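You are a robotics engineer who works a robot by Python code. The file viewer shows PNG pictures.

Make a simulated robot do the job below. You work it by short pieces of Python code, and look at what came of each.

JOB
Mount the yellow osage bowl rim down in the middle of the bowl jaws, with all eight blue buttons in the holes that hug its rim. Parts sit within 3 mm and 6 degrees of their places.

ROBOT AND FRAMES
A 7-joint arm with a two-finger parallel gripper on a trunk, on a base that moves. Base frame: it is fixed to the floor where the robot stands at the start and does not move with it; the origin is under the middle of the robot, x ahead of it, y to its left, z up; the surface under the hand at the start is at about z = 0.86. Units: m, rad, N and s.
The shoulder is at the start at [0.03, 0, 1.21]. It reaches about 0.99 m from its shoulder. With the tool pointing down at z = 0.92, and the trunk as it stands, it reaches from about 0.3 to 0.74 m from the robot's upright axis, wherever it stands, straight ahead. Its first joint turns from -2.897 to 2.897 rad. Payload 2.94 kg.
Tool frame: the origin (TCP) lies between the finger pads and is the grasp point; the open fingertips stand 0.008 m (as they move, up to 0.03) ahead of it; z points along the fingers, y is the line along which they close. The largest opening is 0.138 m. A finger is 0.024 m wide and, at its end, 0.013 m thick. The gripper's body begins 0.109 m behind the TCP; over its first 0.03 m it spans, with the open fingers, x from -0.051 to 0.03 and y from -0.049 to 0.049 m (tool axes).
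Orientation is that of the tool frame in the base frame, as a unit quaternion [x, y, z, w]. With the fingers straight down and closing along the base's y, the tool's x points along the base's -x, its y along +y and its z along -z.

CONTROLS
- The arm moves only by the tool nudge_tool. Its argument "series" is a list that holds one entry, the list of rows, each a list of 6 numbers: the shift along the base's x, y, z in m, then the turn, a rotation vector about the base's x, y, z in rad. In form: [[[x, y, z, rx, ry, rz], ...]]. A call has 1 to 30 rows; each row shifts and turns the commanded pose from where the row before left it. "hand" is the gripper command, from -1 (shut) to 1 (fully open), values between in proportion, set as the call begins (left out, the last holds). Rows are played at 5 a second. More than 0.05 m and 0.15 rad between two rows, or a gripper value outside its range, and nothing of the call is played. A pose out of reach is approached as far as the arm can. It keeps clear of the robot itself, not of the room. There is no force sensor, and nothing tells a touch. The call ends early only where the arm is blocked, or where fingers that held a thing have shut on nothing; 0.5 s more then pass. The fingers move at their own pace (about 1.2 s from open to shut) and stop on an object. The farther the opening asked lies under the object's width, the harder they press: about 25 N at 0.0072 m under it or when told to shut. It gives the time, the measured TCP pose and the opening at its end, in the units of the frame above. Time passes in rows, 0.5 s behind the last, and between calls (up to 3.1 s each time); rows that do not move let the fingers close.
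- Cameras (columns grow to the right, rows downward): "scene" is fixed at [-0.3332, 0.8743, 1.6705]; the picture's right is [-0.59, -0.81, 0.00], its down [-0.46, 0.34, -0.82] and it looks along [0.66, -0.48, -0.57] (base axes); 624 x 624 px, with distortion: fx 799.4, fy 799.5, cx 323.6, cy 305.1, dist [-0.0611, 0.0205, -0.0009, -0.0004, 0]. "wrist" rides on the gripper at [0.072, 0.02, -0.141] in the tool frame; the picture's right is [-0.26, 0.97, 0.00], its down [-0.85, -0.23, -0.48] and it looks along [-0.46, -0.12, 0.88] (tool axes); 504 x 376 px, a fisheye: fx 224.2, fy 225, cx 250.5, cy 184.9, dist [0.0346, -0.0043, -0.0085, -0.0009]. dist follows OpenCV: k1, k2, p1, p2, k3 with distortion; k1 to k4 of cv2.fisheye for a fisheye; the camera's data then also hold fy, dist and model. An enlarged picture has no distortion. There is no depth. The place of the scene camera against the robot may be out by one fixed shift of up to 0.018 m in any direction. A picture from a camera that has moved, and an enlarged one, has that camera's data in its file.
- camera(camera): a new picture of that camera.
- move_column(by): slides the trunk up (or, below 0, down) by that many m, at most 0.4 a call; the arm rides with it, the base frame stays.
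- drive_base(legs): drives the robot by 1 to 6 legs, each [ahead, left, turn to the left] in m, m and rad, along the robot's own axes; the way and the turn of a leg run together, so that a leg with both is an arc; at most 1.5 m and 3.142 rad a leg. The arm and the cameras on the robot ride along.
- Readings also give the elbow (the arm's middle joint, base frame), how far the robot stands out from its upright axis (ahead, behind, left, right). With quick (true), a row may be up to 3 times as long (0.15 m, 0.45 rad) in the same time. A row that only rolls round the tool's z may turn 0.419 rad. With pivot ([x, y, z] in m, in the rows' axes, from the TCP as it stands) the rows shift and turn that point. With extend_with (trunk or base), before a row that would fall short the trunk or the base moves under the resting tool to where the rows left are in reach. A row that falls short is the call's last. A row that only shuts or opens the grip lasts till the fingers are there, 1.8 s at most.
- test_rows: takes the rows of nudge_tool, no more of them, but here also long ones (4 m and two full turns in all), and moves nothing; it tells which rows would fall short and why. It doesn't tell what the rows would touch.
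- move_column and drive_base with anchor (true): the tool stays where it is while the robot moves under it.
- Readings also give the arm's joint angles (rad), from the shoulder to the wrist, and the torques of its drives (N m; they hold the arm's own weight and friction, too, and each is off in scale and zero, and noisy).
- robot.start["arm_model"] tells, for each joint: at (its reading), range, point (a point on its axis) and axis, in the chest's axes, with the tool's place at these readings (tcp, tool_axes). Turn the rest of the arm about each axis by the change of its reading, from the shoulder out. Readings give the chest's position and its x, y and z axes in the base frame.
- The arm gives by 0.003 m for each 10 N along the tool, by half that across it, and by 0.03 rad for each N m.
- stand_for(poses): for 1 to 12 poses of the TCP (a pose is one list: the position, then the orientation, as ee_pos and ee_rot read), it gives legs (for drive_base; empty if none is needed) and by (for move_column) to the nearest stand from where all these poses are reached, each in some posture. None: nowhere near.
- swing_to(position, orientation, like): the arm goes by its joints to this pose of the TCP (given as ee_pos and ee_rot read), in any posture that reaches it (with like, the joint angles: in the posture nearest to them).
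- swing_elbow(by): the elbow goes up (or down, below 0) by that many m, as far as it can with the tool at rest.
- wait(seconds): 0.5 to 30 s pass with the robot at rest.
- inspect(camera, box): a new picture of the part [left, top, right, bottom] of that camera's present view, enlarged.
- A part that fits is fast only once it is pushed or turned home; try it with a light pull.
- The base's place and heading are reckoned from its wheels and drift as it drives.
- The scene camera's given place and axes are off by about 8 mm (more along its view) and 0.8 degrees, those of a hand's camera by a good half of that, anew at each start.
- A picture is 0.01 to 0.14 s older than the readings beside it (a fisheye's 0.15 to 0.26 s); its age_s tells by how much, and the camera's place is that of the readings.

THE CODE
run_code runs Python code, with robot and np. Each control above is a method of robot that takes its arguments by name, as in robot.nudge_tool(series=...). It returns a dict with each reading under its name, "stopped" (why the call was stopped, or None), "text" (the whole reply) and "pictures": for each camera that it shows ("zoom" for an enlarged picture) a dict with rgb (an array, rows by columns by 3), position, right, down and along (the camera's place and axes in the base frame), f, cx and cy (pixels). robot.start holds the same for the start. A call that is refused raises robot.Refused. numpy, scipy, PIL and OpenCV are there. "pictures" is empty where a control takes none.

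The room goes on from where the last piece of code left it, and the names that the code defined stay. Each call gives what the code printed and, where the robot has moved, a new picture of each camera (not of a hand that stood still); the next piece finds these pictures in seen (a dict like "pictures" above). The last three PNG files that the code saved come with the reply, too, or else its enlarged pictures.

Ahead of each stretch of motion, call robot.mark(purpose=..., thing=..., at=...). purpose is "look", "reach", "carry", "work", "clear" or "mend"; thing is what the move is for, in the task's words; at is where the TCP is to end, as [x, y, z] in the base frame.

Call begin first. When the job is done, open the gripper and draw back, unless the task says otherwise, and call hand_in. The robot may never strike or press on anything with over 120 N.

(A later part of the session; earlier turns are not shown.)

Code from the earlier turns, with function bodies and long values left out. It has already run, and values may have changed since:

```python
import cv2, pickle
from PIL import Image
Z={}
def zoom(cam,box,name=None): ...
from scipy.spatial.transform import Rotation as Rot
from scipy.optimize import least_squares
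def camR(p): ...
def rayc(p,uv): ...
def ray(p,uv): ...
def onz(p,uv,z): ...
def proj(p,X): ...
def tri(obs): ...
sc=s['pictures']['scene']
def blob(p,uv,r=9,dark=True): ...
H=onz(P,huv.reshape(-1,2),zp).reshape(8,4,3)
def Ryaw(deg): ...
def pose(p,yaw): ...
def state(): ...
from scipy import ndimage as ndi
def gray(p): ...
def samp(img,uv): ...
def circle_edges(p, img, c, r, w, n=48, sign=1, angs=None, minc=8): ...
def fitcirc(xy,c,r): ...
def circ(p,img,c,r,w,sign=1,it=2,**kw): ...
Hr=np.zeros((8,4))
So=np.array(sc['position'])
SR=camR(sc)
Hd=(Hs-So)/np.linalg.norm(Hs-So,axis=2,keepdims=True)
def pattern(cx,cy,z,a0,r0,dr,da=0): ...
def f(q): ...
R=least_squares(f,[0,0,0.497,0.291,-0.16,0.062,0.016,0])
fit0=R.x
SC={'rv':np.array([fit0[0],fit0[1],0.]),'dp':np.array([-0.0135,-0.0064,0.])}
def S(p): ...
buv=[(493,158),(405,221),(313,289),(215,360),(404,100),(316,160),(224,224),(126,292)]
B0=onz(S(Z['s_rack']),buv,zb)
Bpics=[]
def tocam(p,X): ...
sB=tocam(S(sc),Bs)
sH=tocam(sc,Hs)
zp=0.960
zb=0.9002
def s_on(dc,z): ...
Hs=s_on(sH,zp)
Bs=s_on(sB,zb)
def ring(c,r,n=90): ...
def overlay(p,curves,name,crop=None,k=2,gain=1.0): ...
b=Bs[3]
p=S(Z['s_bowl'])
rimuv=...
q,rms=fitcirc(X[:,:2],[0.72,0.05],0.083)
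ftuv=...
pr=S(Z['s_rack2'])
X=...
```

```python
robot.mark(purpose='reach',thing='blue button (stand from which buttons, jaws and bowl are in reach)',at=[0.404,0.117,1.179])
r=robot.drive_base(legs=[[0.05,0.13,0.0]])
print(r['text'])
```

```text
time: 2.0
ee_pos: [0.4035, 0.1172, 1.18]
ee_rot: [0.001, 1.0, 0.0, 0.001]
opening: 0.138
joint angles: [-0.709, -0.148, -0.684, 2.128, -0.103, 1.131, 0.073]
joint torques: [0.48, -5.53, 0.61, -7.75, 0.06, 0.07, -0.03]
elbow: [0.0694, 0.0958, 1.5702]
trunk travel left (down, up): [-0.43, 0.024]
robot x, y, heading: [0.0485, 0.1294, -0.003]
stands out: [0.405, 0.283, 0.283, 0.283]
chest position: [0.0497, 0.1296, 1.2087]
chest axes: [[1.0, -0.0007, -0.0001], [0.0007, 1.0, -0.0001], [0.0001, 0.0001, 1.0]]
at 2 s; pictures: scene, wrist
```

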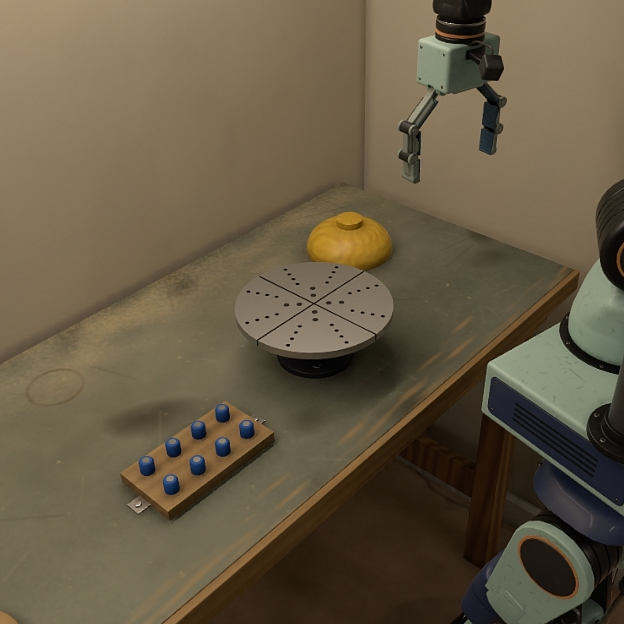

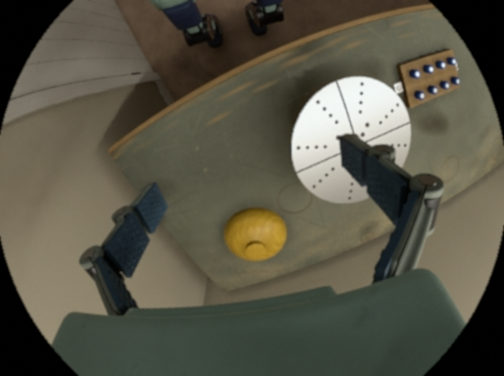

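```python
def fpat(q): return (Hs-pattern(q[0],q[1],zp,q[2],0.062,0.016))[...,:2].ravel()*1000
q=least_squares(fpat,[0.497,0.291,-0.177]).x;HW=pattern(q[0],q[1],zp,q[2],0.062,0.016);PC=np.array([q[0],q[1],zp]);A0=q[2]
BW=Bs.copy()
def withpose(p,R,t):
    q=dict(p);q['position']=np.array(t);q['right'],q['down'],q['along']=R.T;return q
def boxes_for(p,X,size=84,margin=10):
    h,w=p['rgb'].shape[:2]
    uv=proj(p,X);ok=(uv[:,0]>8)&(uv[:,0]<w-8)&(uv[:,1]>8)&(uv[:,1]<h-8)&(tocam(p,X)[:,2]>0.4)
    left=[i for i in range(len(X)) if ok[i]];out=[]
    while left:
        best=None
        for i in left:
            for j in left:
                x0=uv[i,0]-margin;y0=uv[j,1]-margin
                m=[k for k in left if x0+margin-1e-6<=uv[k,0]<=x0+size-margin and y0+margin-1e-6<=uv[k,1]<=y0+size-margin]
                if best is None or len(m)>len(best): best=m
        c=(uv[best].min(0)+uv[best].max(0))/2
        x0=int(np.clip(c[0]-size/2,0,w-size));y0=int(np.clip(c[1]-size/2,0,h-size))
        out.append(([x0,y0,x0+size,y0+size],best));left=[k for k in left if k not in best]
    return out
def pnp(X,D,R0,t0,w=None):
    def f(q):
        R=Rot.from_rotvec(q[:3]).as_matrix()@R0;c=(X-t0-q[3:])@R;c/=np.linalg.norm(c,axis=1,keepdims=True)
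        return np.r_[((c-D)*1000).ravel(),q[:3]*10,q[3:]*20]
    r=least_squares(f,np.zeros(6),loss='soft_l1',f_scale=0.5,x_scale=0.001)
    e=np.linalg.norm(r.fun[:-6].reshape(-1,3),axis=1)
    return Rot.from_rotvec(r.x[:3]).as_matrix()@R0,t0+r.x[3:],e
def find_blob(p,img,c,r,search,sign):
    # rectified template search
    step=r/6;n=int((search+1.7*r)/step);g=np.arange(-n,n+1)*step
    xx,yy=np.meshgrid(g,g);X=np.array(c)+np.c_[xx.ravel(),yy.ravel(),0*xx.ravel()]
    im=samp(img,proj(p,X)).reshape(xx.shape).astype(np.float32)
    m=int(1.55*r/step);gg=np.arange(-m,m+1)*step;rr=np.hypot(*np.meshgrid(gg,gg))
    T=(sign*np.clip((rr-r)/step,-1,1)).astype(np.float32)
    M=cv2.matchTemplate(im,T,cv2.TM_CCOEFF_NORMED);j,i=np.unravel_index(np.argmax(M),M.shape)
    return np.array(c)+[g[i+m],g[j+m],0],float(M.max())
def feats(holes=True,btns=()):
    F=[]
    if holes:
        for i in range(8):
            for j in range(4):
                if (i in filled) and j>=1: continue
                F.append((('h',i,j),HW[i,j],0.00315,1))
        for i in filled: F.append((('t',i),HW[i,2]+[0,0,0.0203],0.005,-1))
    for k in btns: F.append((('b',k),BW[k],0.005,-1))
    return F
filled=[]
def locate(p0,R0,t0,F,search=0.006,verbose=True,pics=None):
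    X=np.array([f[1] for f in F])
    if pics is None:
        pics=[(zoom('wrist',b),m) for b,m in boxes_for(withpose(p0,R0,t0),X)]
    R,t=R0,t0
    for it in range(2):
        obs=[]
        for pz,m in pics:
            p=withpose(pz,R,t);img=pz['rgb'][...,0].astype(float)
            for k in m:
                nm,c,r,sg=F[k]
                c1,sc_=find_blob(p,img,c,r,search if it==0 else 0.002,sg)
                if sc_<0.8: continue
                o=circ(p,img,c1,r,0.0016,sign=sg,n=32)
                if o is None or o[3]<29 or o[2]>0.2 or abs(o[1]/r-1)>0.15: continue
                obs.append((k,tocam(p,o[0]),o[1],o[2]))
        idx=[o[0] for o in obs];D=np.array([o[1] for o in obs])
        R,t,e=pnp(X[idx],D,R0,t0)
    if verbose: print('n',len(idx),'res mrad rms %.2f max %.2f'%(np.sqrt(np.mean(e**2)),e.max()))
    return dict(R=R,t=t,e=e,names=[F[k][0] for k in idx],D=D,X=X[idx],pics=pics)
r1=r
w1=seen['wrist']
L1=locate(w1,camR(w1),w1['position'],feats(True,range(8)),search=0.007)
print(L1['t'],w1['position'],Rot.from_matrix(L1['R']@camR(w1).T).as_rotvec())
print(list(zip(L1['names'],L1['e'].round(2))))
a=zoom('scene',[390,85,494,189],'s_fing1a');a=zoom('scene',[420,66,524,170],'s_fing1b')
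b=zoom('wrist',[92,172,176,256],'w_fL1')
c=zoom('wrist',[330,122,414,206],'w_fR1')
b=zoom('wrist',[70,210,154,294],'w_fL1b')
c=zoom('wrist',[365,150,449,234],'w_fR1b')
def gam(im,g): return np.clip(255*(im/255.)**(1/g),0,255).astype(np.uint8)
Image.fromarray(gam(np.hstack([Z['s_fing1a']['rgb'],Z['s_fing1b']['rgb']]),1.4)).save('a.png')
Image.fromarray(gam(np.vstack([np.hstack([Z['w_fL1']['rgb'],Z['w_fR1']['rgb']]),np.hstack([Z['w_fL1b']['rgb'],Z['w_fR1b']['rgb']])]),1.6)).save('b.png')
```

```text
n 33 res mrad rms 0.22 max 0.53
[0.33788 0.13071 1.31887] [0.3327 0.1363 1.3203] [ 0.00827 -0.00142  0.01731]
[(('h', 4, 0), np.float64(0.08)), (('h', 4, 1), np.float64(0.06)), (('h', 4, 2), np.float64(0.06)), (('h', 4, 3), np.float64(0.1)), (('h', 5, 0), np.float64(0.1)), (('h', 5, 1), np.float64(0.17)), (('h', 5, 2), np.float64(0.22)), (('h', 5, 3), np.float64(0.25)), (('h', 6, 2), np.float64(0.19)), (('h', 6, 3), np.float64(0.24)), (('b', 4), np.float64(0.53)), (('h', 0, 1), np.float64(0.23)), (('h', 0, 2), np.float64(0.26)), (('h', 0, 3), np.float64(0.3)), (('h', 1, 0), np.float64(0.05)), (('h', 1, 1), np.float64(0.02)), (('h', 1, 2), np.float64(0.04)), (('h', 1, 3), np.float64(0.09)), (('h', 2, 0), np.float64(0.1)), (('h', 2, 1), np.float64(0.19)), (('b', 0), np.float64(0.47)), (('b', 1), np.float64(0.34)), (('b', 2), np.float64(0.1)), (('b', 3), np.float64(0.08)), (('b', 5), np.float64(0.36)), (('b', 6), np.float64(0.05)), (('b', 7), np.float64(0.14)), (('h', 2, 2), np.float64(0.29)), (('h', 2, 3), np.float64(0.37)), (('h', 3, 0), np.float64(0.05)), (('h', 3, 1), np.float64(0.1)), (('h', 3, 2), np.float64(0.11)), (('h', 3, 3), np.float64(0.18))]
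at 2 s; pictures: a.png, b.png
```

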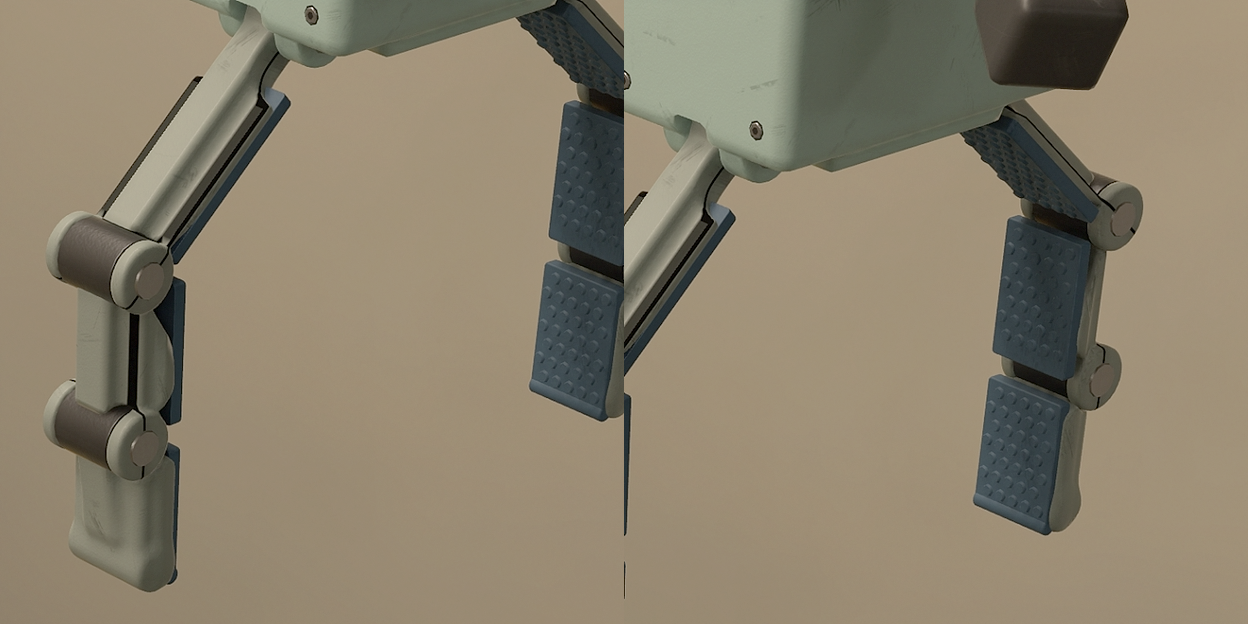

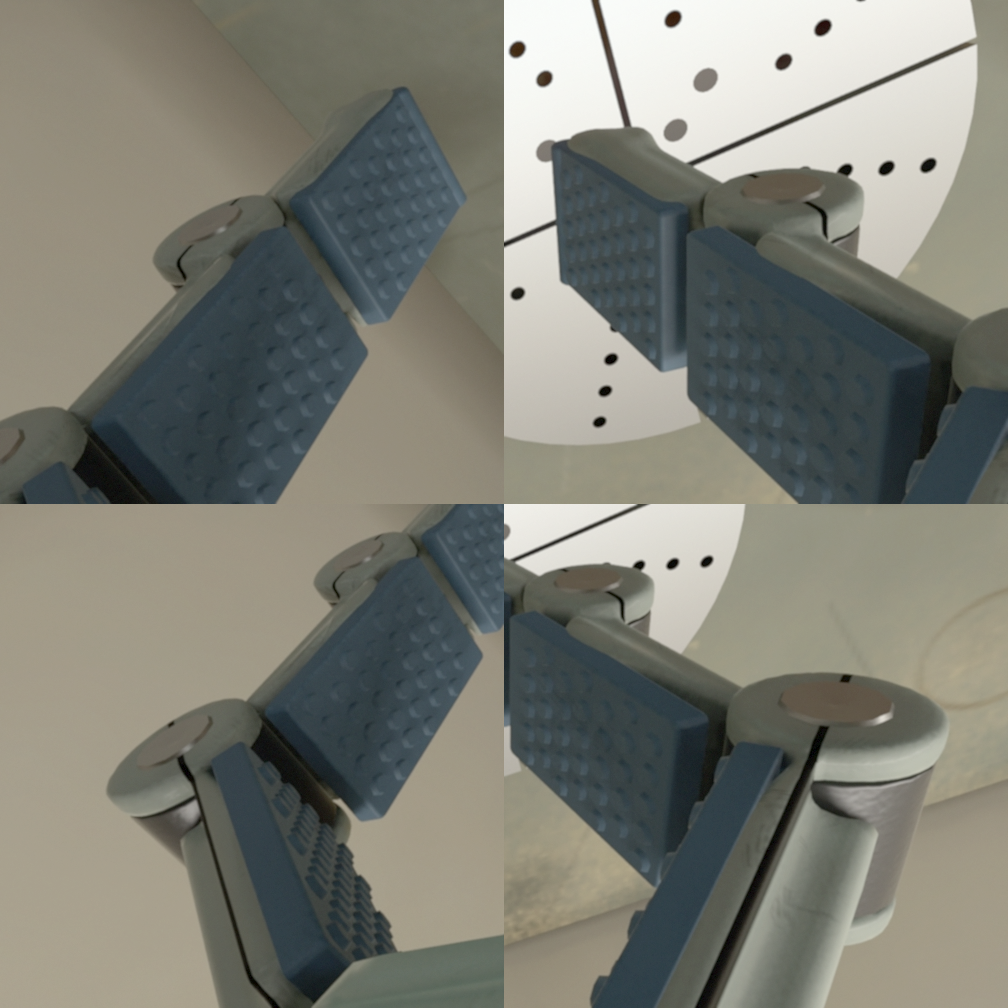

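```python
W1=lambda n: withpose(Z[n],L1['R'],L1['t'])
pts={'capU+':[(S(Z['s_fing1a']),(148,281)),(W1('w_fR1b'),(333,197))],
'capL+':[(S(Z['s_fing1a']),(144.5,447)),(W1('w_fR1'),(279,186))],
'capU-':[(S(Z['s_fing1b']),(499,217)),(W1('w_fL1b'),(176,235))],
'capL-':[(S(Z['s_fing1b']),(479,379)),(W1('w_fL1'),(214,222))],
'tipfar':[(S(Z['s_fing1b']),(350,501)),(W1('w_fL1'),(467,198))],
'tipnear':[(S(Z['s_fing1b']),(422,533)),(W1('w_fL1'),(404,88))],
'upfar':[(S(Z['s_fing1b']),(365,378)),(W1('w_fL1'),(388,318))],
'upnear':[(S(Z['s_fing1b']),(438,406)),(W1('w_fL1'),(303,204))]}
FP={}
for k,v in pts.items():
    X,e=tri(v);FP[k]=X;print(k,X,e)
print(r1['ee_pos'],r1['ee_rot'])
```

```text
capU+ [0.39062 0.19656 1.25087] [0.0004, 0.0004]
capL+ [0.39039 0.19522 1.21131] [0.0004, 0.0004]
capU- [0.39048 0.0319  1.25304] [0.0002, 0.0002]
capL- [0.39148 0.03137 1.21228] [0.0002, 0.0002]
tipfar [0.41674 0.04421 1.17557] [0.0001, 0.0001]
tipnear [0.39368 0.04275 1.17475] [0.0, 0.0]
upfar [0.41642 0.04321 1.20761] [0.0004, 0.0004]
upnear [0.39479 0.04047 1.2068 ] [0.0002, 0.0002]
[0.4035, 0.1172, 1.18] [0.001, 1.0, 0.0, 0.001]
at 2 s; pictures: none, as the robot has not moved
```

```python
CMD={'p':np.array([0.4040,0.1172,1.1792]),'R':Ryaw(0)}
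LOG=[]
def hand_for(w): return float(np.clip(2*w/0.138-1,-1,1))
def smooth_path(pts,rad=0.03):
    pts=[np.array(p,float) for p in pts];out=[pts[0]]
    for i in range(1,len(pts)-1):
        a,b,c=pts[i-1],pts[i],pts[i+1]
        la,lc=np.linalg.norm(b-a),np.linalg.norm(c-b)
        rr=rad[i-1] if np.ndim(rad) else rad
        p0=b+(a-b)/la*min(rr,la*(0.5 if i>1 else 0.9));p2=b+(c-b)/lc*min(rr,lc*(0.5 if i<len(pts)-2 else 0.9))
        for t in np.linspace(0,1,15): out.append((1-t)**2*p0+2*t*(1-t)*b+t*t*p2)
    out.append(pts[-1]);return np.array(out)
def plan(via,R1=None,vmax=0.045,acc=0.016,rad=0.03,v0=None,v1=None):
    Pp=smooth_path([CMD['p']]+list(via),rad);sl=np.r_[0,np.cumsum(np.linalg.norm(np.diff(Pp,axis=0),axis=1))];Lt=sl[-1]
    rv=np.zeros(3) if R1 is None else (R1*CMD['R'].inv()).as_rotvec()
    ss=np.linspace(0,Lt,801);sm=(ss[1:]+ss[:-1])/2
    v=np.minimum(vmax,np.minimum(np.sqrt(2*(v0 or acc)*sm),np.sqrt(2*(v1 or acc)*(Lt-sm))))
    tt=np.r_[0,np.cumsum(np.diff(ss)/v)];n=max(1,int(np.ceil(tt[-1])))
    while True:
        sk=np.interp(np.linspace(0,tt[-1],n+1),tt,ss)
        if np.diff(sk).max()/Lt*np.linalg.norm(rv)<0.14: break
        n+=1
    Q=np.stack([np.interp(sk,sl,Pp[:,k]) for k in range(3)],1)
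    return np.c_[np.diff(Q,axis=0),np.outer(np.diff(sk)/Lt,rv)]
def play(rows,hand=None,quiet=False):
    rows=np.array(rows,float);kw={} if hand is None else {'hand':hand}
    r=robot.nudge_tool(series=[rows.tolist()],**kw)
    CMD['p']=CMD['p']+rows[:,:3].sum(0)
    for w in rows[:,3:]: CMD['R']=Rot.from_rotvec(w)*CMD['R']
    LOG.append((CMD['p'].copy(),CMD['R'],{k:v for k,v in r.items() if k!='pictures'}))
    if not quiet: print('t',r['time'],'rows',len(rows),'cmd',CMD['p'].round(4),'read-cmd mm',((r['ee_pos']-CMD['p'])*1000).round(1),'rot mrad',((Rot.from_quat(r['ee_rot'])*CMD['R'].inv()).as_rotvec()*1000).round(1),'open',r['opening'],'stopped',r['stopped'],'\n   tq',r['joint torques'],'q',r['joint angles'],'chest',r['chest position'])
    return r
def go(via,R1=None,hand=None,**kw): return play(plan(via,R1,**kw),hand)
YAW=54.
tgt=BW[0]+[0.0,0.0035,0];tgt[2]=0.965
robot.mark(purpose='reach',thing='blue button',at=[float(tgt[0]),float(tgt[1]),0.912])
r2=go([[tgt[0],tgt[1]-0.02,1.04],tgt],Ryaw(YAW),hand=hand_for(0.04),rad=0.06)
print(r2['text'],r2['pictures'].keys())
```

```text
t 5.6 rows 13 cmd [0.3886 0.4882 0.965 ] read-cmd mm [ 2.3 -0.2  0.9] rot mrad [-1.8 -0.9 -4.4] open 0.04 stopped None 
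   tq [0.79, -17.86, -0.91, -5.92, 0.06, 0.05, -0.04] q [-0.993, 0.593, -0.166, 1.881, 0.145, 0.677, -0.197] chest [0.0503, 0.1296, 1.2105]
time: 5.6
ee_pos: [0.3909, 0.488, 0.9659]
ee_rot: [-0.452, 0.892, -0.001, 0.0]
opening: 0.04
joint angles: [-0.993, 0.593, -0.166, 1.881, 0.145, 0.677, -0.197]
joint torques: [0.79, -17.86, -0.91, -5.92, 0.06, 0.05, -0.04]
elbow: [0.2082, 0.3191, 1.488]
joints allow a turn about the tool's z of: [4.014, -3.84]
trunk travel left (down, up): [-0.43, 0.024]
robot x, y, heading: [0.0486, 0.1298, -0.003]
stands out: [0.395, 0.283, 0.412, 0.283]
chest position: [0.0503, 0.1296, 1.2105]
chest axes: [[1.0, -0.0007, 0.0], [0.0007, 1.0, 0.0], [0.0, 0.0, 1.0]] dict_keys([])
at 6 s; pictures: scene, wrist
```

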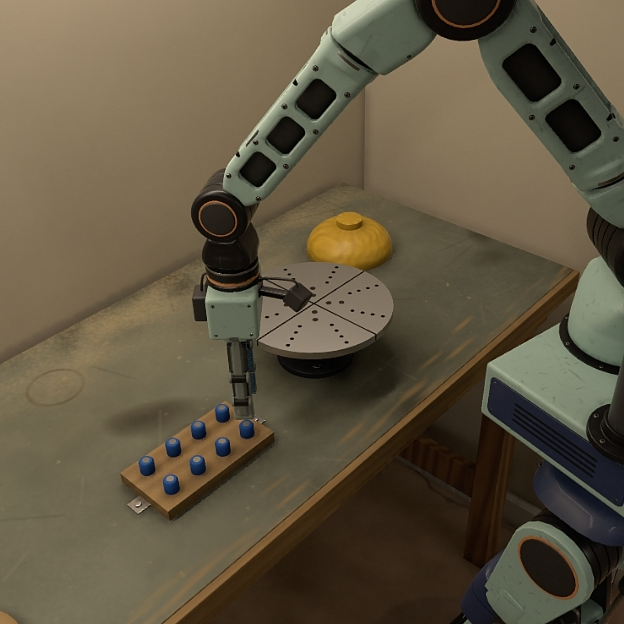

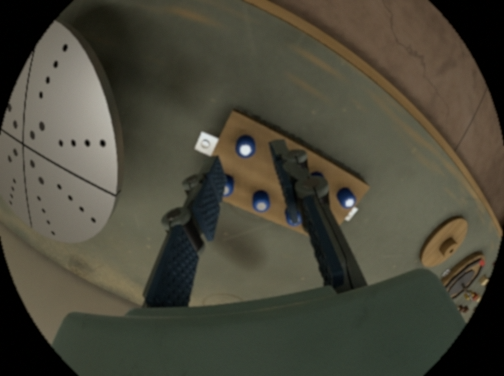

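```python
w2=seen['wrist']
dRc=camR(w1).T@L1['R']
R0=camR(w2)@dRc
t0=w2['position']+np.array([0.003,-0.003,0.0])
L2=locate(w2,R0,t0,feats(True,[0,3,5]),search=0.008)
print(L2['t'],w2['position'],Rot.from_matrix(L2['R']@camR(w2).T).as_rotvec())
print([(n,round(float(e),2)) for n,e in zip(L2['names'],L2['e'])])
a=zoom('scene',[192,345,296,449],'s_fing2')
b=zoom('wrist',[150,146,234,230],'w_fL2')
c=zoom('wrist',[255,125,339,209],'w_fR2')
d=zoom('wrist',[205,115,289,199],'w_mid2')
Image.fromarray(gam(a['rgb'],1.4)).resize((1248,1248),Image.BICUBIC).save('a.png')
Image.fromarray(gam(np.hstack([b['rgb'],c['rgb']]),1.9)).save('b.png')
Image.fromarray(gam(d['rgb'],1.6)).resize((1008,1008),Image.BICUBIC).save('c.png')
```

```text
n 15 res mrad rms 0.16 max 0.32
[0.33004 0.44155 1.10478] [0.3315 0.4399 1.1067] [0.00296 0.00362 0.02116]
[(('h', 3, 0), 0.07), (('h', 3, 1), 0.08), (('h', 4, 0), 0.11), (('h', 4, 1), 0.03), (('h', 4, 2), 0.1), (('h', 4, 3), 0.24), (('h', 5, 0), 0.05), (('h', 5, 1), 0.01), (('h', 5, 2), 0.04), (('h', 5, 3), 0.08), (('h', 6, 2), 0.15), (('h', 6, 3), 0.12), (('b', 0), 0.3), (('b', 5), 0.32), (('b', 3), 0.18)]
at 6 s; pictures: a.png, b.png, c.png
```

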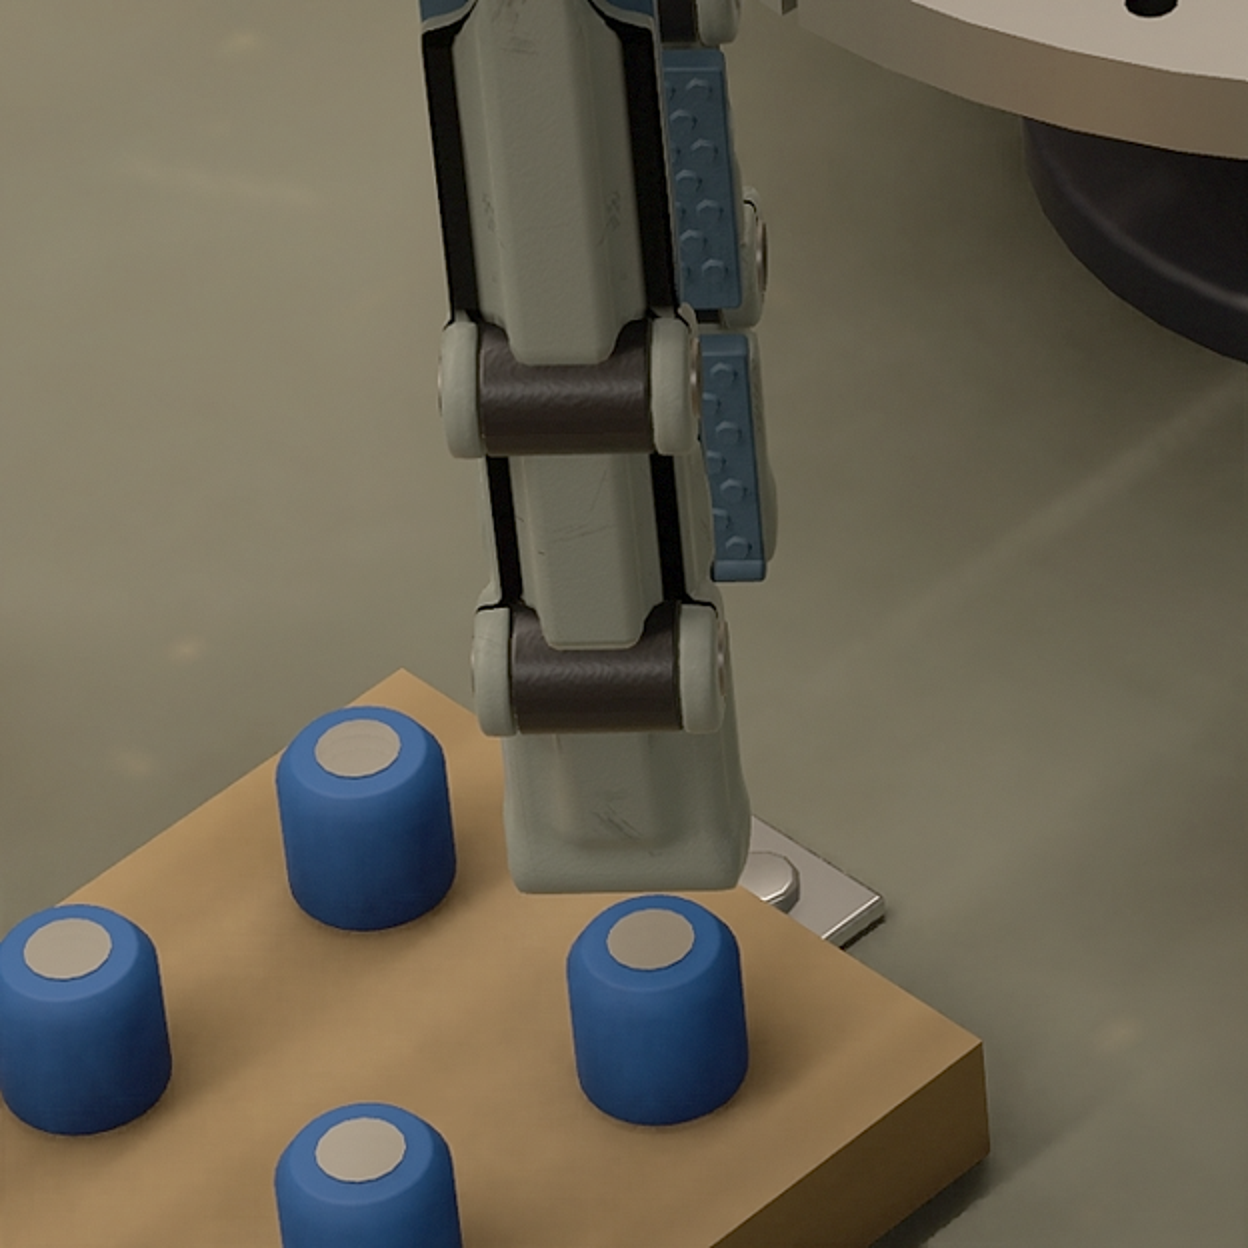

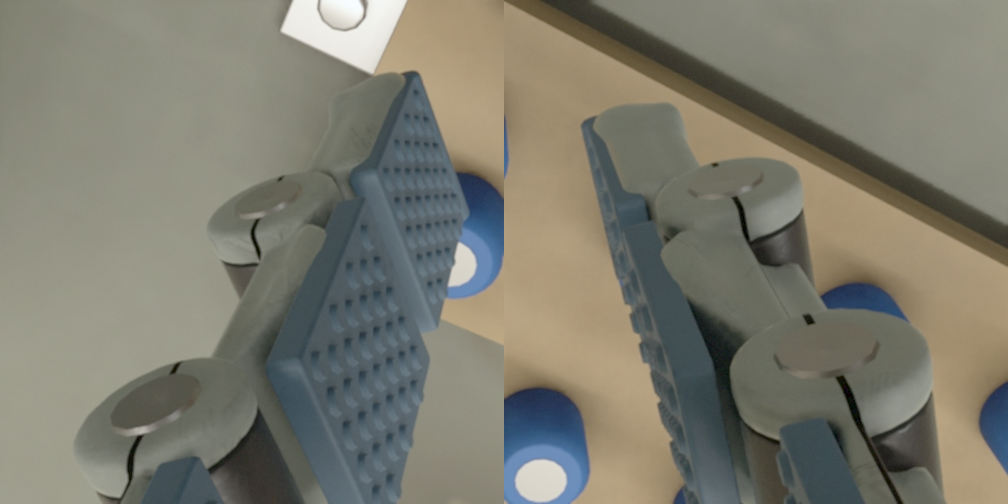

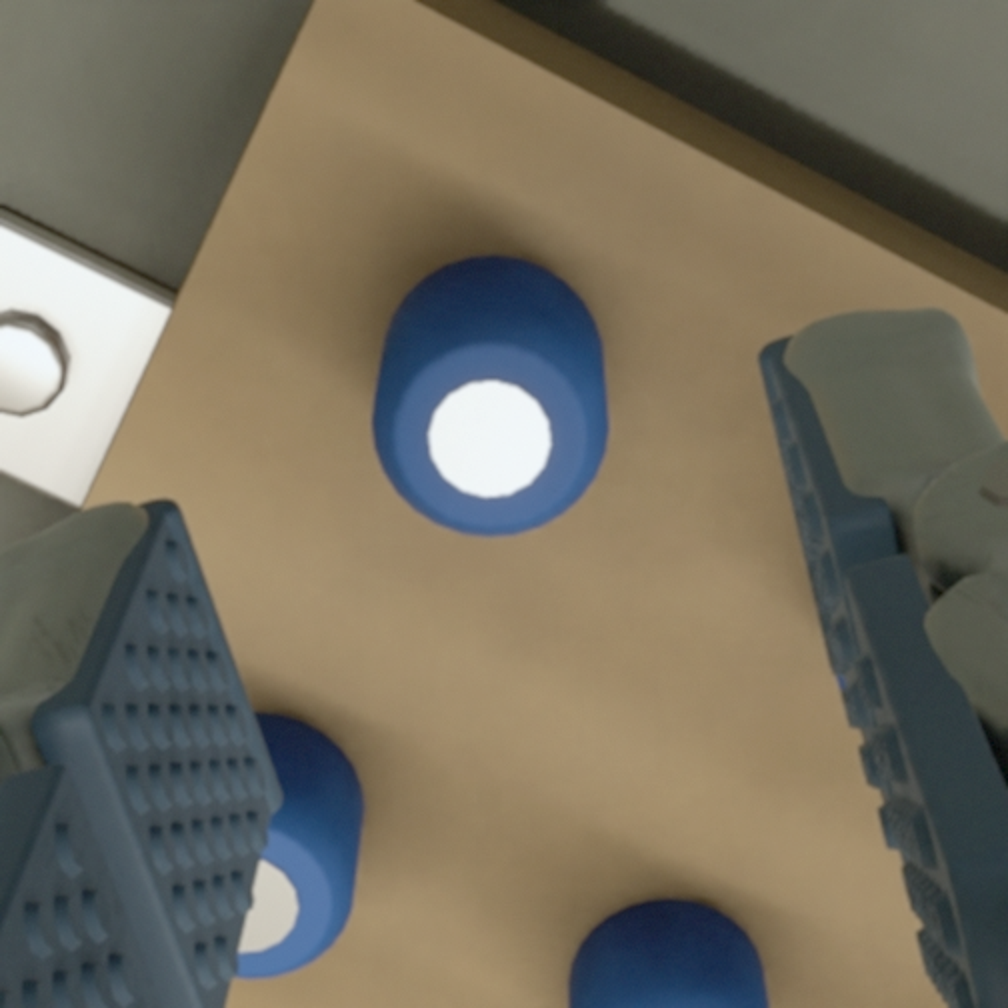

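```python
h2=lambda u,v:(u/2-0.25,v/2-0.25)
FO=[ # (pose idx, name, scene ray, wrist ray)
 (0,k,rayc(v[0][0],v[0][1])[0],rayc(v[1][0],v[1][1])[0]) for k,v in pts.items() if k.startswith('cap')]
FO+=[(1,'capU+',rayc(Z['s_fing2'],h2(695,385))[0],rayc(Z['w_fR2'],(323,348))[0]),
(1,'capL+',rayc(Z['s_fing2'],h2(723,665))[0],rayc(Z['w_fR2'],(222,179))[0]),
(1,'capL-',rayc(Z['s_fing2'],h2(762,258))[0],rayc(Z['w_fL2'],(269,197))[0]),
(1,'tipnear',rayc(Z['s_fing2'],h2(765,579))[0],rayc(Z['w_fL2'],(416,72))[0])]
def unit(c): return c/np.linalg.norm(c,axis=-1,keepdims=True)
def bundle(Ls,FO,intr=False):
    Rs0=camR(S(sc));ts0=S(sc)['position']
    nL=len(Ls);X0=[]
    for i,n,ds,dw in FO:
        A=np.zeros((3,3));b=np.zeros(3)
        for d,o in((Rs0@ds,ts0),(Ls[i]['R']@dw,Ls[i]['t'])):
            M=np.eye(3)-np.outer(d,d);A+=M;b+=M@o
        X0.append(np.linalg.solve(A,b))
    X0=np.array(X0)
    def un(q):
        o={};o['Rs']=Rot.from_rotvec(q[:3]).as_matrix()@Rs0;o['ts']=ts0+q[3:6]
        o['B']=BW+np.c_[q[6:22].reshape(8,2),np.full(8,q[22])]
        o['k']=q[23:29];o['H']=pattern(PC[0],PC[1],zp,A0,0.062+q[29],0.016-q[29]/2)
        o['L']=[(Rot.from_rotvec(q[30+6*i:33+6*i]).as_matrix()@Ls[i]['R'],Ls[i]['t']+q[33+6*i:36+6*i]) for i in range(nL)]
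        o['X']=X0+q[30+6*nL:].reshape(-1,3);return o
    def cor(D,k): 
        D=np.array(D);return unit(np.stack([D[...,0]*(1+k[0])+k[1]*D[...,2],D[...,1]*(1+k[0])+k[2]*D[...,2],D[...,2]],-1))
    def parts(q):
        o=un(q);ks,kw=o['k'][:3],o['k'][3:]
        r=[((unit((o['H']-o['ts'])@o['Rs'])-cor(sH,ks))/3e-5).ravel(),((unit((o['B']-o['ts'])@o['Rs'])-cor(sB,ks))/3e-5).ravel()]
        for L,(R,t) in zip(Ls,o['L']):
            X=np.array([o['H'][n[1],n[2]] if n[0]=='h' else (o['B'][n[1]] if n[0]=='b' else x) for n,x in zip(L['names'],L['X'])])
            r.append(((unit((X-t)@R)-cor(L['D'],kw))/1e-4).ravel())
        rr=[]
        for (i,n,ds,dw),X in zip(FO,o['X']):
            R,t=o['L'][i];rr+=[(unit((X-o['ts'])@o['Rs'])-cor(ds,ks))/2e-4,(unit((X-t)@R)-cor(dw,kw))/1.5e-3]
        r.append(np.concatenate(rr));r.append(np.r_[o['k']/(0.01 if intr else 1e-7),q[29]/0.001]);return r
    Rr=least_squares(lambda q:np.concatenate(parts(q)),np.zeros(30+6*nL+3*len(FO)),x_scale=0.001)
    print('rms',[round(float(np.sqrt(np.mean(x**2))),2) for x in parts(Rr.x)],'k',Rr.x[23:30],'cost',Rr.cost)
    return un(Rr.x)
for intr in (False,True):
    o=bundle([L1,L2],FO,intr)
    print(o['ts'],Rot.from_matrix(o['Rs']@SR.T).as_rotvec())
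    print(o['B'][[0,3,4,7]],np.linalg.norm(o['B'][3]-o['B'][0])/3,np.linalg.norm(o['B'][4]-o['B'][0]))
    for (i,n,_,_),X in zip(FO,o['X']): print(i,n,X)
    for (R,t),w in zip(o['L'],(w1,w2)): print(t,w['position'],Rot.from_matrix(R@camR(w).T).as_rotvec())
    print(np.linalg.norm(o['L'][0][1]-o['L'][1][1]),np.linalg.norm(w1['position']-w2['position']))
```

```text
rms [0.57, 0.57, 0.88, 0.57, 0.49, 0.0] k [-0. -0. -0.  0.  0. -0.  0.] cost 70.94055001811867
[-0.33854  0.8621   1.66025] [ 0.01307 -0.01337  0.00011]
[[0.38837 0.48485 0.90043]
 [0.35949 0.61675 0.90043]
 [0.43727 0.49564 0.90043]
 [0.40826 0.62747 0.90043]] 0.045011256511829544 0.05007422580985434
0 capU+ [0.39092 0.19634 1.25082]
0 capL+ [0.39069 0.19504 1.21124]
0 capU- [0.39149 0.03072 1.25246]
0 capL- [0.39215 0.03064 1.21186]
1 capU+ [0.34818 0.49409 1.01487]
1 capL+ [0.34902 0.49336 0.97475]
1 capL- [0.40399 0.45403 0.97589]
1 tipnear [0.39435 0.46273 0.93928]
[0.33839 0.13041 1.31909] [0.3327 0.1363 1.3203] [ 0.00878 -0.00011  0.01782]
[0.32998 0.44144 1.10498] [0.3315 0.4399 1.1067] [0.00359 0.00415 0.02177]
0.37769354024091906 0.37121336182847725
rms [0.49, 0.64, 0.86, 0.46, 0.3, 0.23] k [ 0.0005  -0.00286 -0.00504  0.00044  0.0007  -0.00104  0.     ] cost 60.410554540273296
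[-0.33823  0.86184  1.66   ] [ 0.01469 -0.00827 -0.00213]
[[0.38832 0.48492 0.90039]
 [0.35943 0.61691 0.90039]
 [0.43725 0.49571 0.90039]
 [0.40824 0.62757 0.90039]] 0.045035867485478005 0.050103382972206456
0 capU+ [0.39133 0.19629 1.25072]
0 capL+ [0.39103 0.19496 1.21109]
0 capU- [0.39228 0.02976 1.25206]
0 capL- [0.39278 0.02989 1.21143]
1 capU+ [0.34821 0.49415 1.01489]
1 capL+ [0.34901 0.49343 0.97474]
1 capL- [0.40399 0.45407 0.97591]
1 tipnear [0.39433 0.46278 0.93927]
[0.33878 0.1301  1.31939] [0.3327 0.1363 1.3203] [0.00855 0.00026 0.01774]
[0.33014 0.44151 1.10505] [0.3315 0.4399 1.1067] [0.00378 0.00404 0.02145]
0.3781414972338851 0.37121336182847725
at 6 s; pictures: none, as the robot has not moved
```

```python
o=bundle([L1,L2],FO,False)
SC['rv']=Rot.from_matrix(o['Rs']@SR.T).as_rotvec();SC['dp']=o['ts']-So
BW=o['B'].copy();zb=BW[0,2]
for L,(R,t) in zip((L1,L2),o['L']): L['R'],L['t']=R,t
FX={(i,n):X for (i,n,_,_),X in zip(FO,o['X'])}
PSI=0.016
Rw=lambda yaw:(Rot.from_euler('z',PSI)*Ryaw(yaw)).as_matrix()
T2=Rw(54);ex,ey=T2[:,0],T2[:,1]
ps=S(Z['s_fing2'])
def onplane(p,uv,n,X): 
    d=ray(p,uv)[0];return p['position']+d*((X-p['position'])@n/(d@n))
for uv,ref in ((h2(570.5,385),FX[1,'capU+']),(h2(600.5,668),FX[1,'capL+']),(h2(627,815),FX[1,'capL+']-0.005*ey)):
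    X=onplane(ps,uv,ey,ref);print('mid',X,(X-BW[0])@ex)
for k in ('capU+','capL+','capL-','tipnear'): print(k,(FX[1,k]-BW[0])@T2)
xc=(FX[1,'capU+']+FX[1,'capL+'])/2
W2=lambda n: withpose(Z[n],L2['R'],L2['t'])
for n,uv in (('w_fL2',(269,197)),('w_fR2',(222,179)),('w_fL2',(155,402)),('w_fR2',(323,348))):
    print(n,(onplane(W2(n),uv,ex,xc)-BW[0])@T2)
print('cam',(L2['t']-BW[0])@T2)
print(Rot.from_matrix((Rw(0).T@L1['R'])@(T2.T@L2['R']).T).as_rotvec())
T1=Rw(0)
for k in ('capU+','capL+','capU-','capL-'): print(k,(FX[0,k]-L1['t'])@T1)
for k in ('capU+','capL+','capL-'): print(k,(FX[1,k]-L2['t'])@T2)
```

```text
rms [0.57, 0.57, 0.88, 0.57, 0.49, 0.0] k [-0. -0. -0.  0.  0. -0.  0.] cost 70.94055001811867
mid [0.35565 0.50472 1.01521] 0.0025484485634486367
mid [0.35657 0.50412 0.97471] 0.0025110583411657094
mid [0.36034 0.50078 0.94883] 0.0030782627751551523
capU+ [ 0.01554  0.0382  -0.11444]
capL+ [ 0.01565  0.0371  -0.07432]
capL- [ 0.01624 -0.03049 -0.07547]
tipnear [ 0.01466 -0.01761 -0.03885]
w_fL2 [ 0.0156  -0.03117 -0.07377]
w_fR2 [ 0.0156   0.0371  -0.07429]
w_fL2 [ 0.0156  -0.03226 -0.11425]
w_fR2 [ 0.0156   0.03816 -0.11463]
cam [ 0.06908  0.02283 -0.20455]
[-0.00389  0.0009  -0.00217]
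capU+ [-0.05358  0.06507  0.06827]
capL+ [-0.05332  0.06378  0.10785]
capU- [-0.0515  -0.10053  0.06663]
capL- [-0.05215 -0.10062  0.10723]
capU+ [-0.05355  0.01537  0.09011]
capL+ [-0.05343  0.01427  0.13023]
capL- [-0.05284 -0.05332  0.12908]
at 6 s; pictures: none, as the robot has not moved
```

```python
GW=BW[0]+0.0025*ex+0.00297*ey;GW[2]=0.9393
Gc=L2['R'].T@(GW-L2['t'])
Rtc=Rot.from_matrix([Rw(0).T@L1['R'],T2.T@L2['R']]).mean().as_matrix()
def w2r(d): return Rot.from_euler('z',-PSI).apply(d)
def r2w(d): return Rot.from_euler('z',PSI).apply(d)
HIST=[dict(cmd=np.array([0.4040,0.1172,1.1792]),Rc=Ryaw(0),G=L1['t']+L1['R']@Gc,L=L1,r=r1),dict(cmd=CMD['p'].copy(),Rc=CMD['R'],G=GW,L=L2,r=r2)]
inrack=list(range(8))
def where(skip=(),search=0.005,holes=True):
    h=HIST[-1];Rt=(Rot.from_euler('z',PSI)*CMD['R']).as_matrix();R0=Rt@Rtc
    G0=h['G']+r2w(CMD['p']-h['cmd']);t0=G0-R0@Gc
    F=[f for f in feats(holes,inrack) if f[0] not in skip]
    L=locate(w2,R0,t0,F,search=search);L.pop('pics')
    G=L['t']+L['R']@Gc
    tilt=Rot.from_matrix(L['R']@R0.T).as_rotvec()
    HIST.append(dict(cmd=CMD['p'].copy(),Rc=CMD['R'],G=G,L=L,r=LOG[-1][2],tilt=tilt))
    print('G',G,'vs predicted mm',((G-G0)*1000).round(2),'tilt mrad',(tilt*1000).round(1))
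    return HIST[-1]
ZG=0.885
d=w2r(np.r_[BW[0,:2],ZG]-GW);p0=CMD['p'].copy()
r=go([p0+[d[0],d[1],-0.025],p0+d],acc=0.01)
h=where();print((h['G']-BW[0])*1000)
d=zoom('wrist',[205,130,289,214],'w_mid3')
Image.fromarray(gam(d['rgb'],1.6)).resize((1008,1008),Image.BICUBIC).save('c.png')
a=zoom('scene',[192,365,296,469]);Image.fromarray(gam(a['rgb'],1.3)).save('a.png')
```

```text
t 7.4 rows 5 cmd [0.3925 0.4885 0.9107] read-cmd mm [ 1.1 -0.2  0.4] rot mrad [-1.8 -0.9 -6.2] open 0.04 stopped None 
   tq [0.44, -19.69, -0.97, -4.92, 0.01, 0.07, 0.0] q [-0.963, 0.71, -0.136, 1.871, 0.161, 0.571, -0.216] chest [0.0502, 0.1297, 1.2105]
n 15 res mrad rms 0.18 max 0.47
G [0.38929 0.48448 0.88559] vs predicted mm [ 0.92 -0.36  0.59] tilt mrad [-1.1 -1.7 -1.2]
[  0.9174   -0.36492 -14.84231]
at 7 s; pictures: scene, wrist, c.png, a.png
```

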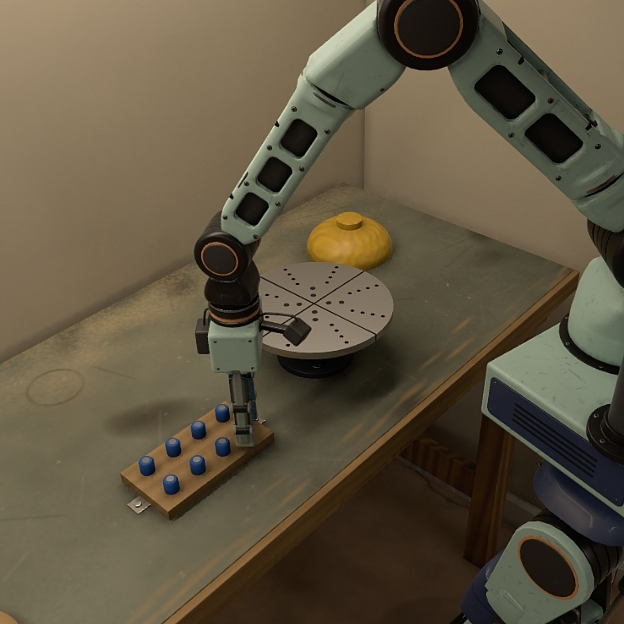

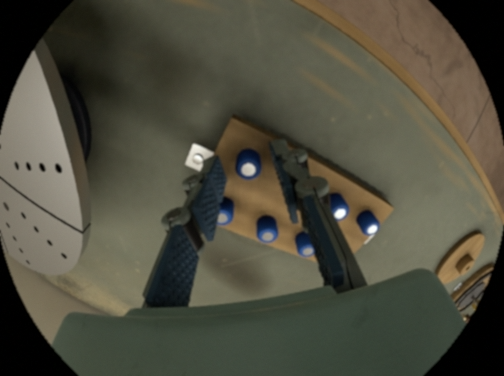

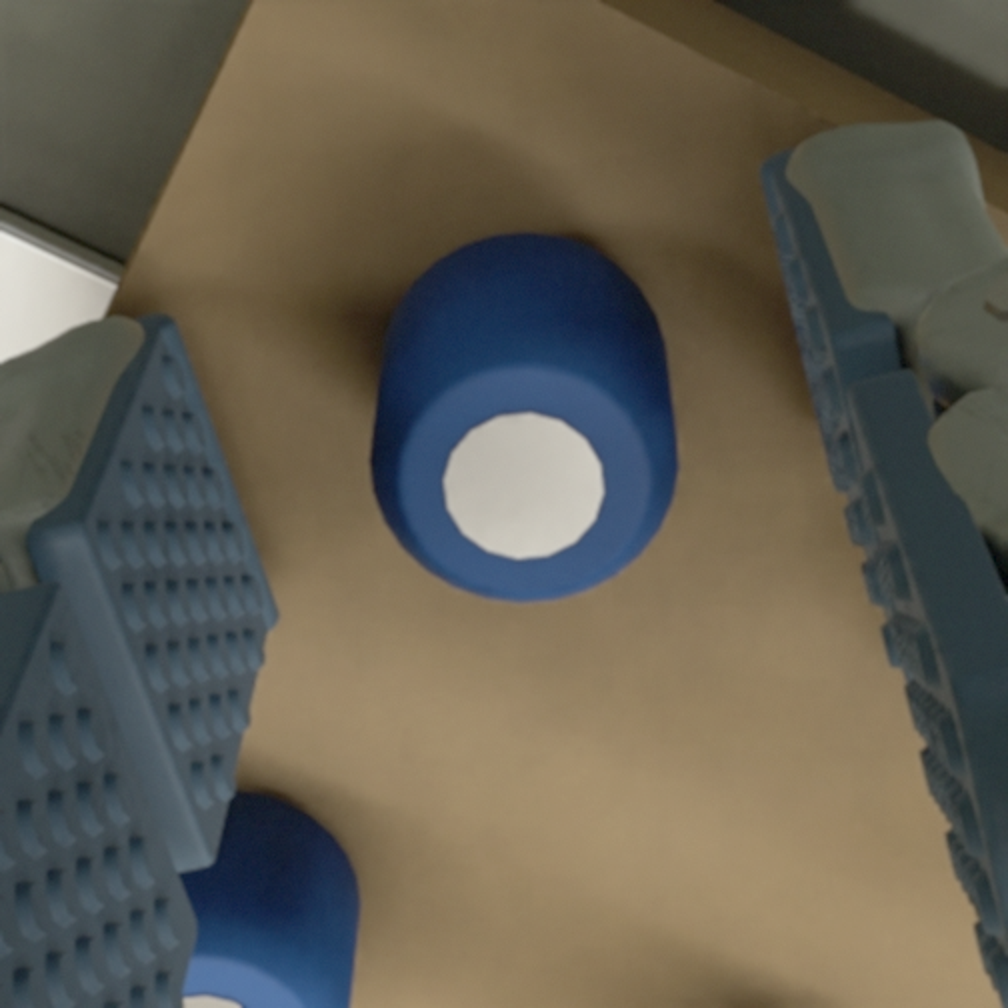

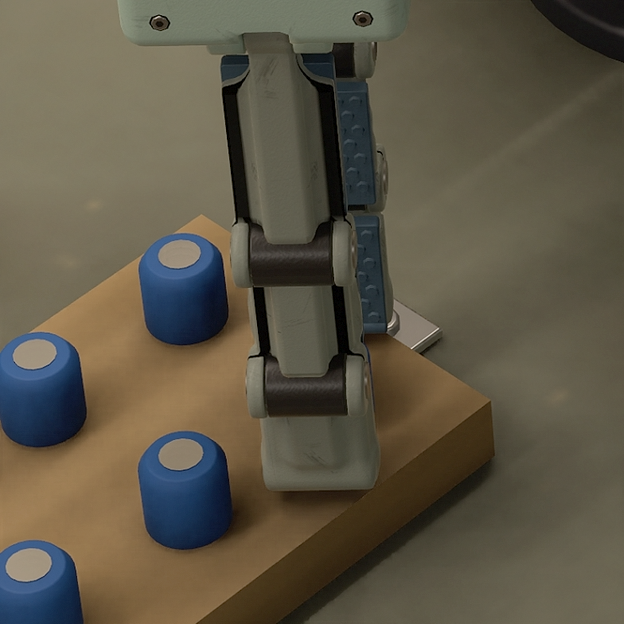

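```python
def held(h,dz=None,show=None):
    # top disc of the held button in the wrist camera; dz = its height over the grip point
    L=h['L'];pz=zoom('wrist',[205,125,289,209]);p=withpose(pz,L['R'],L['t']);img=pz['rgb'][...,0].astype(float)
    c=h['G']+[0,0,dz]
    c1,sc_=find_blob(p,img,c,0.005,0.005,-1)
    c2,rr,rms,n=circ(p,img,c1,0.005,0.0015,sign=-1,n=64)
    print('disc',c2,'r %.4f rms %.3f n %d'%(rr*1000,rms,n),'in tool mm',((c2-h['G'])@Rw(YAW)*1000).round(2))
    h['disc']=c2;h['disc_r']=rr;h['pz']=p
    if show: overlay(p,[ring(c2,0.005),ring(c2-[0,0,0.0005],0.008),ring(c2-[0,0,0.0045],0.010),ring(c2-[0,0,0.020],0.010)],show,None,2,1.7)
    return c2
held(h,zb-h['G'][2])
r=play([[-0.0007,0.0004,0,0,0,0],[0]*6],hand=-1)
h=where(skip=[('b',0)]);held(h,zb-h['G'][2],'c.png');print((h['disc']-BW[0])*1000)
DZ=zb-h['G'][2];print(DZ)
```

```text
disc [0.38843 0.48491 0.90043] r 5.0381 rms 0.026 n 64 in tool mm [  0.14   0.95 -14.84]
t 8.4 rows 2 cmd [0.3918 0.4889 0.9107] read-cmd mm [0.3 0.1 2.5] rot mrad [-1.8 -0.9 -6.2] open 0.02 stopped None 
   tq [0.52, -19.2, -0.85, -5.11, 0.05, 0.05, -0.01] q [-0.965, 0.709, -0.136, 1.874, 0.161, 0.569, -0.213] chest [0.0502, 0.1296, 1.2105]
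n 11 res mrad rms 0.23 max 0.54
G [0.38781 0.4847  0.88564] vs predicted mm [-0.78 -0.17  0.05] tilt mrad [-1.  -2.  -1.1]
disc [0.3884  0.48528 0.90043] r 5.0464 rms 0.027 n 64 in tool mm [ -0.82  -0.15 -14.79]
[0.02171 0.43633 0.     ]
0.014790085770175376
at 8 s; pictures: scene, wrist, c.png
```

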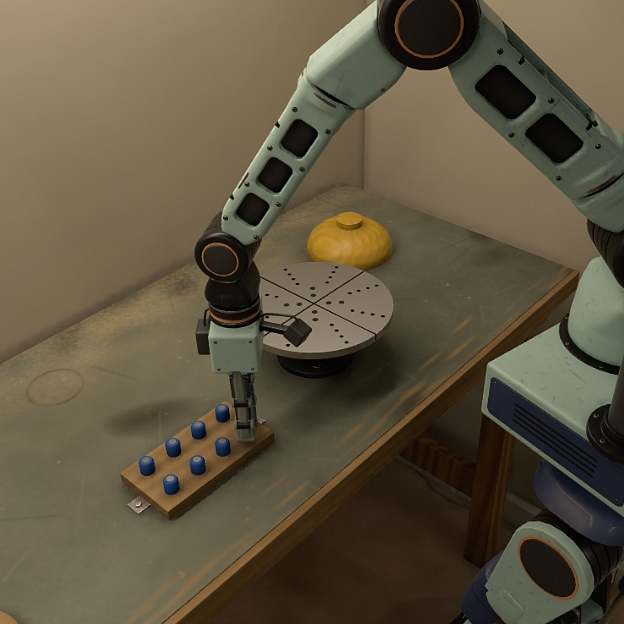

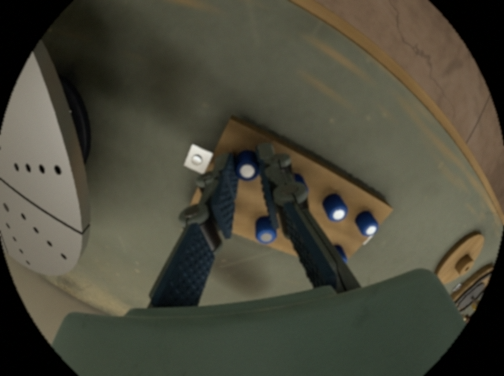

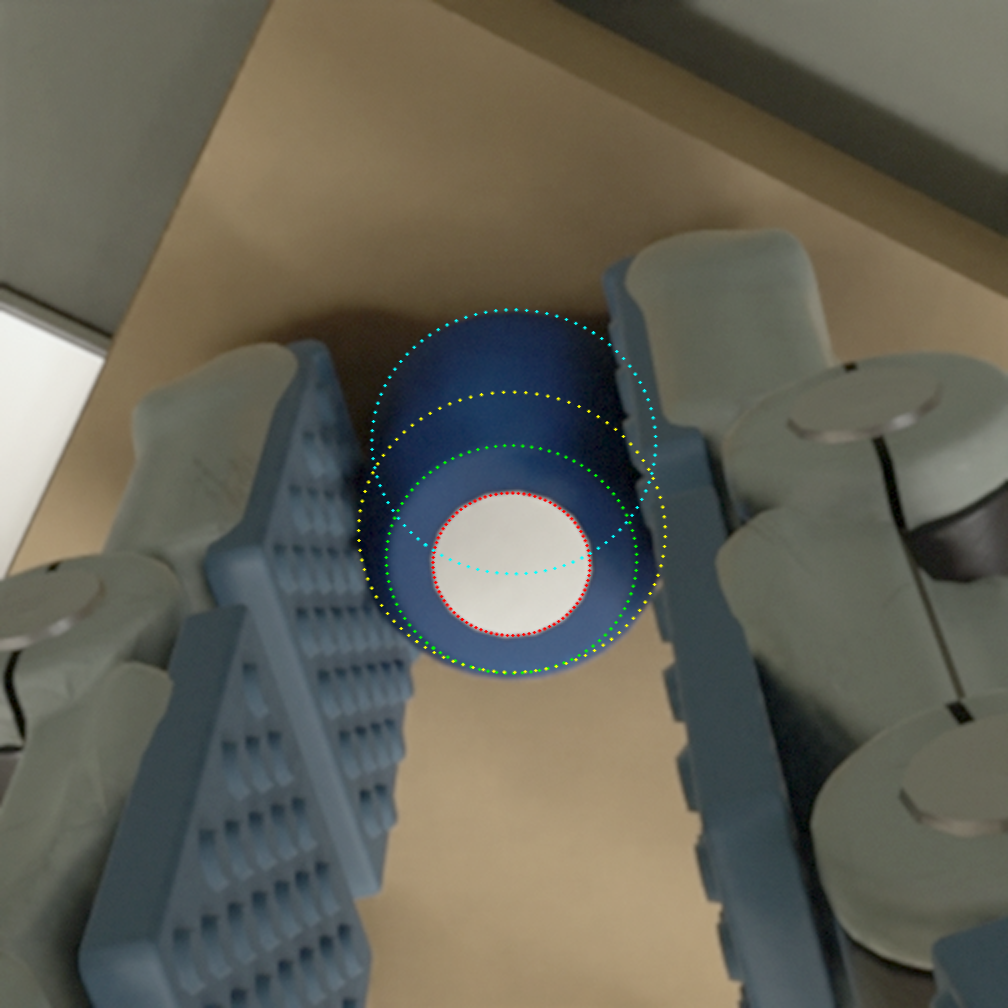

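```python
def cmd_for(G,h=None):
    h=h or HIST[-1];return h['cmd']+w2r(np.array(G)-h['G'])
hole=1
off=h['G']-h['disc']
ZD=zp+0.0203   # disc height when seated
Gseat=np.r_[HW[hole,2,:2],ZD]+off
pe=cmd_for(Gseat+[0,0,0.024]);p0=CMD['p'].copy()
robot.mark(purpose='carry',thing='blue button',at=[float(x) for x in cmd_for(Gseat)])
zc=pe[2]+0.04
r=go([[p0[0],p0[1],zc],[pe[0],pe[1],zc],pe],rad=[0.09,0.035],v0=0.008,v1=0.01)
h=where(search=0.006);held(h,DZ,'c.png');print((h['disc']-HW[hole,2])*1000)
def sview(X,name,curves=(),half=130,k=4,gain=1.5):
    u=proj(S(sc),X)[0];p=S(zoom('scene',[int(u[0])-52,int(u[1])-52,int(u[0])+52,int(u[1])+52]))
    if name: overlay(p,curves,name,(312-half,312-half,312+half,312+half),k,gain)
    return p
ps=sview(h['G']-[0,0,0.015],'a.png',[h['disc']-np.outer(np.arange(0.02,0.045,0.002),[0,0,1])])
```

```text
t 11.7 rows 15 cmd [0.5501 0.2151 1.0146] read-cmd mm [-0.4  0.2  0. ] rot mrad [-1.8 -0.9 -4.4] open 0.02 stopped None 
   tq [0.6, -18.34, -1.25, -6.22, 0.09, 0.0, -0.04] q [-0.394, 0.517, -0.271, 1.847, 0.183, 0.801, -0.909] chest [0.0501, 0.1311, 1.2097]
n 29 res mrad rms 0.17 max 0.31
G [0.54928 0.21187 0.99413] vs predicted mm [-1.13 -1.59  4.62] tilt mrad [-1.1  1.7 -2.1]
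disc [0.54992 0.21247 1.00892] r 5.0396 rms 0.028 n 64 in tool mm [ -0.85  -0.18 -14.79]
[-1.07827 -1.58106 48.92231]
at 12 s; pictures: scene, wrist, c.png, a.png
```

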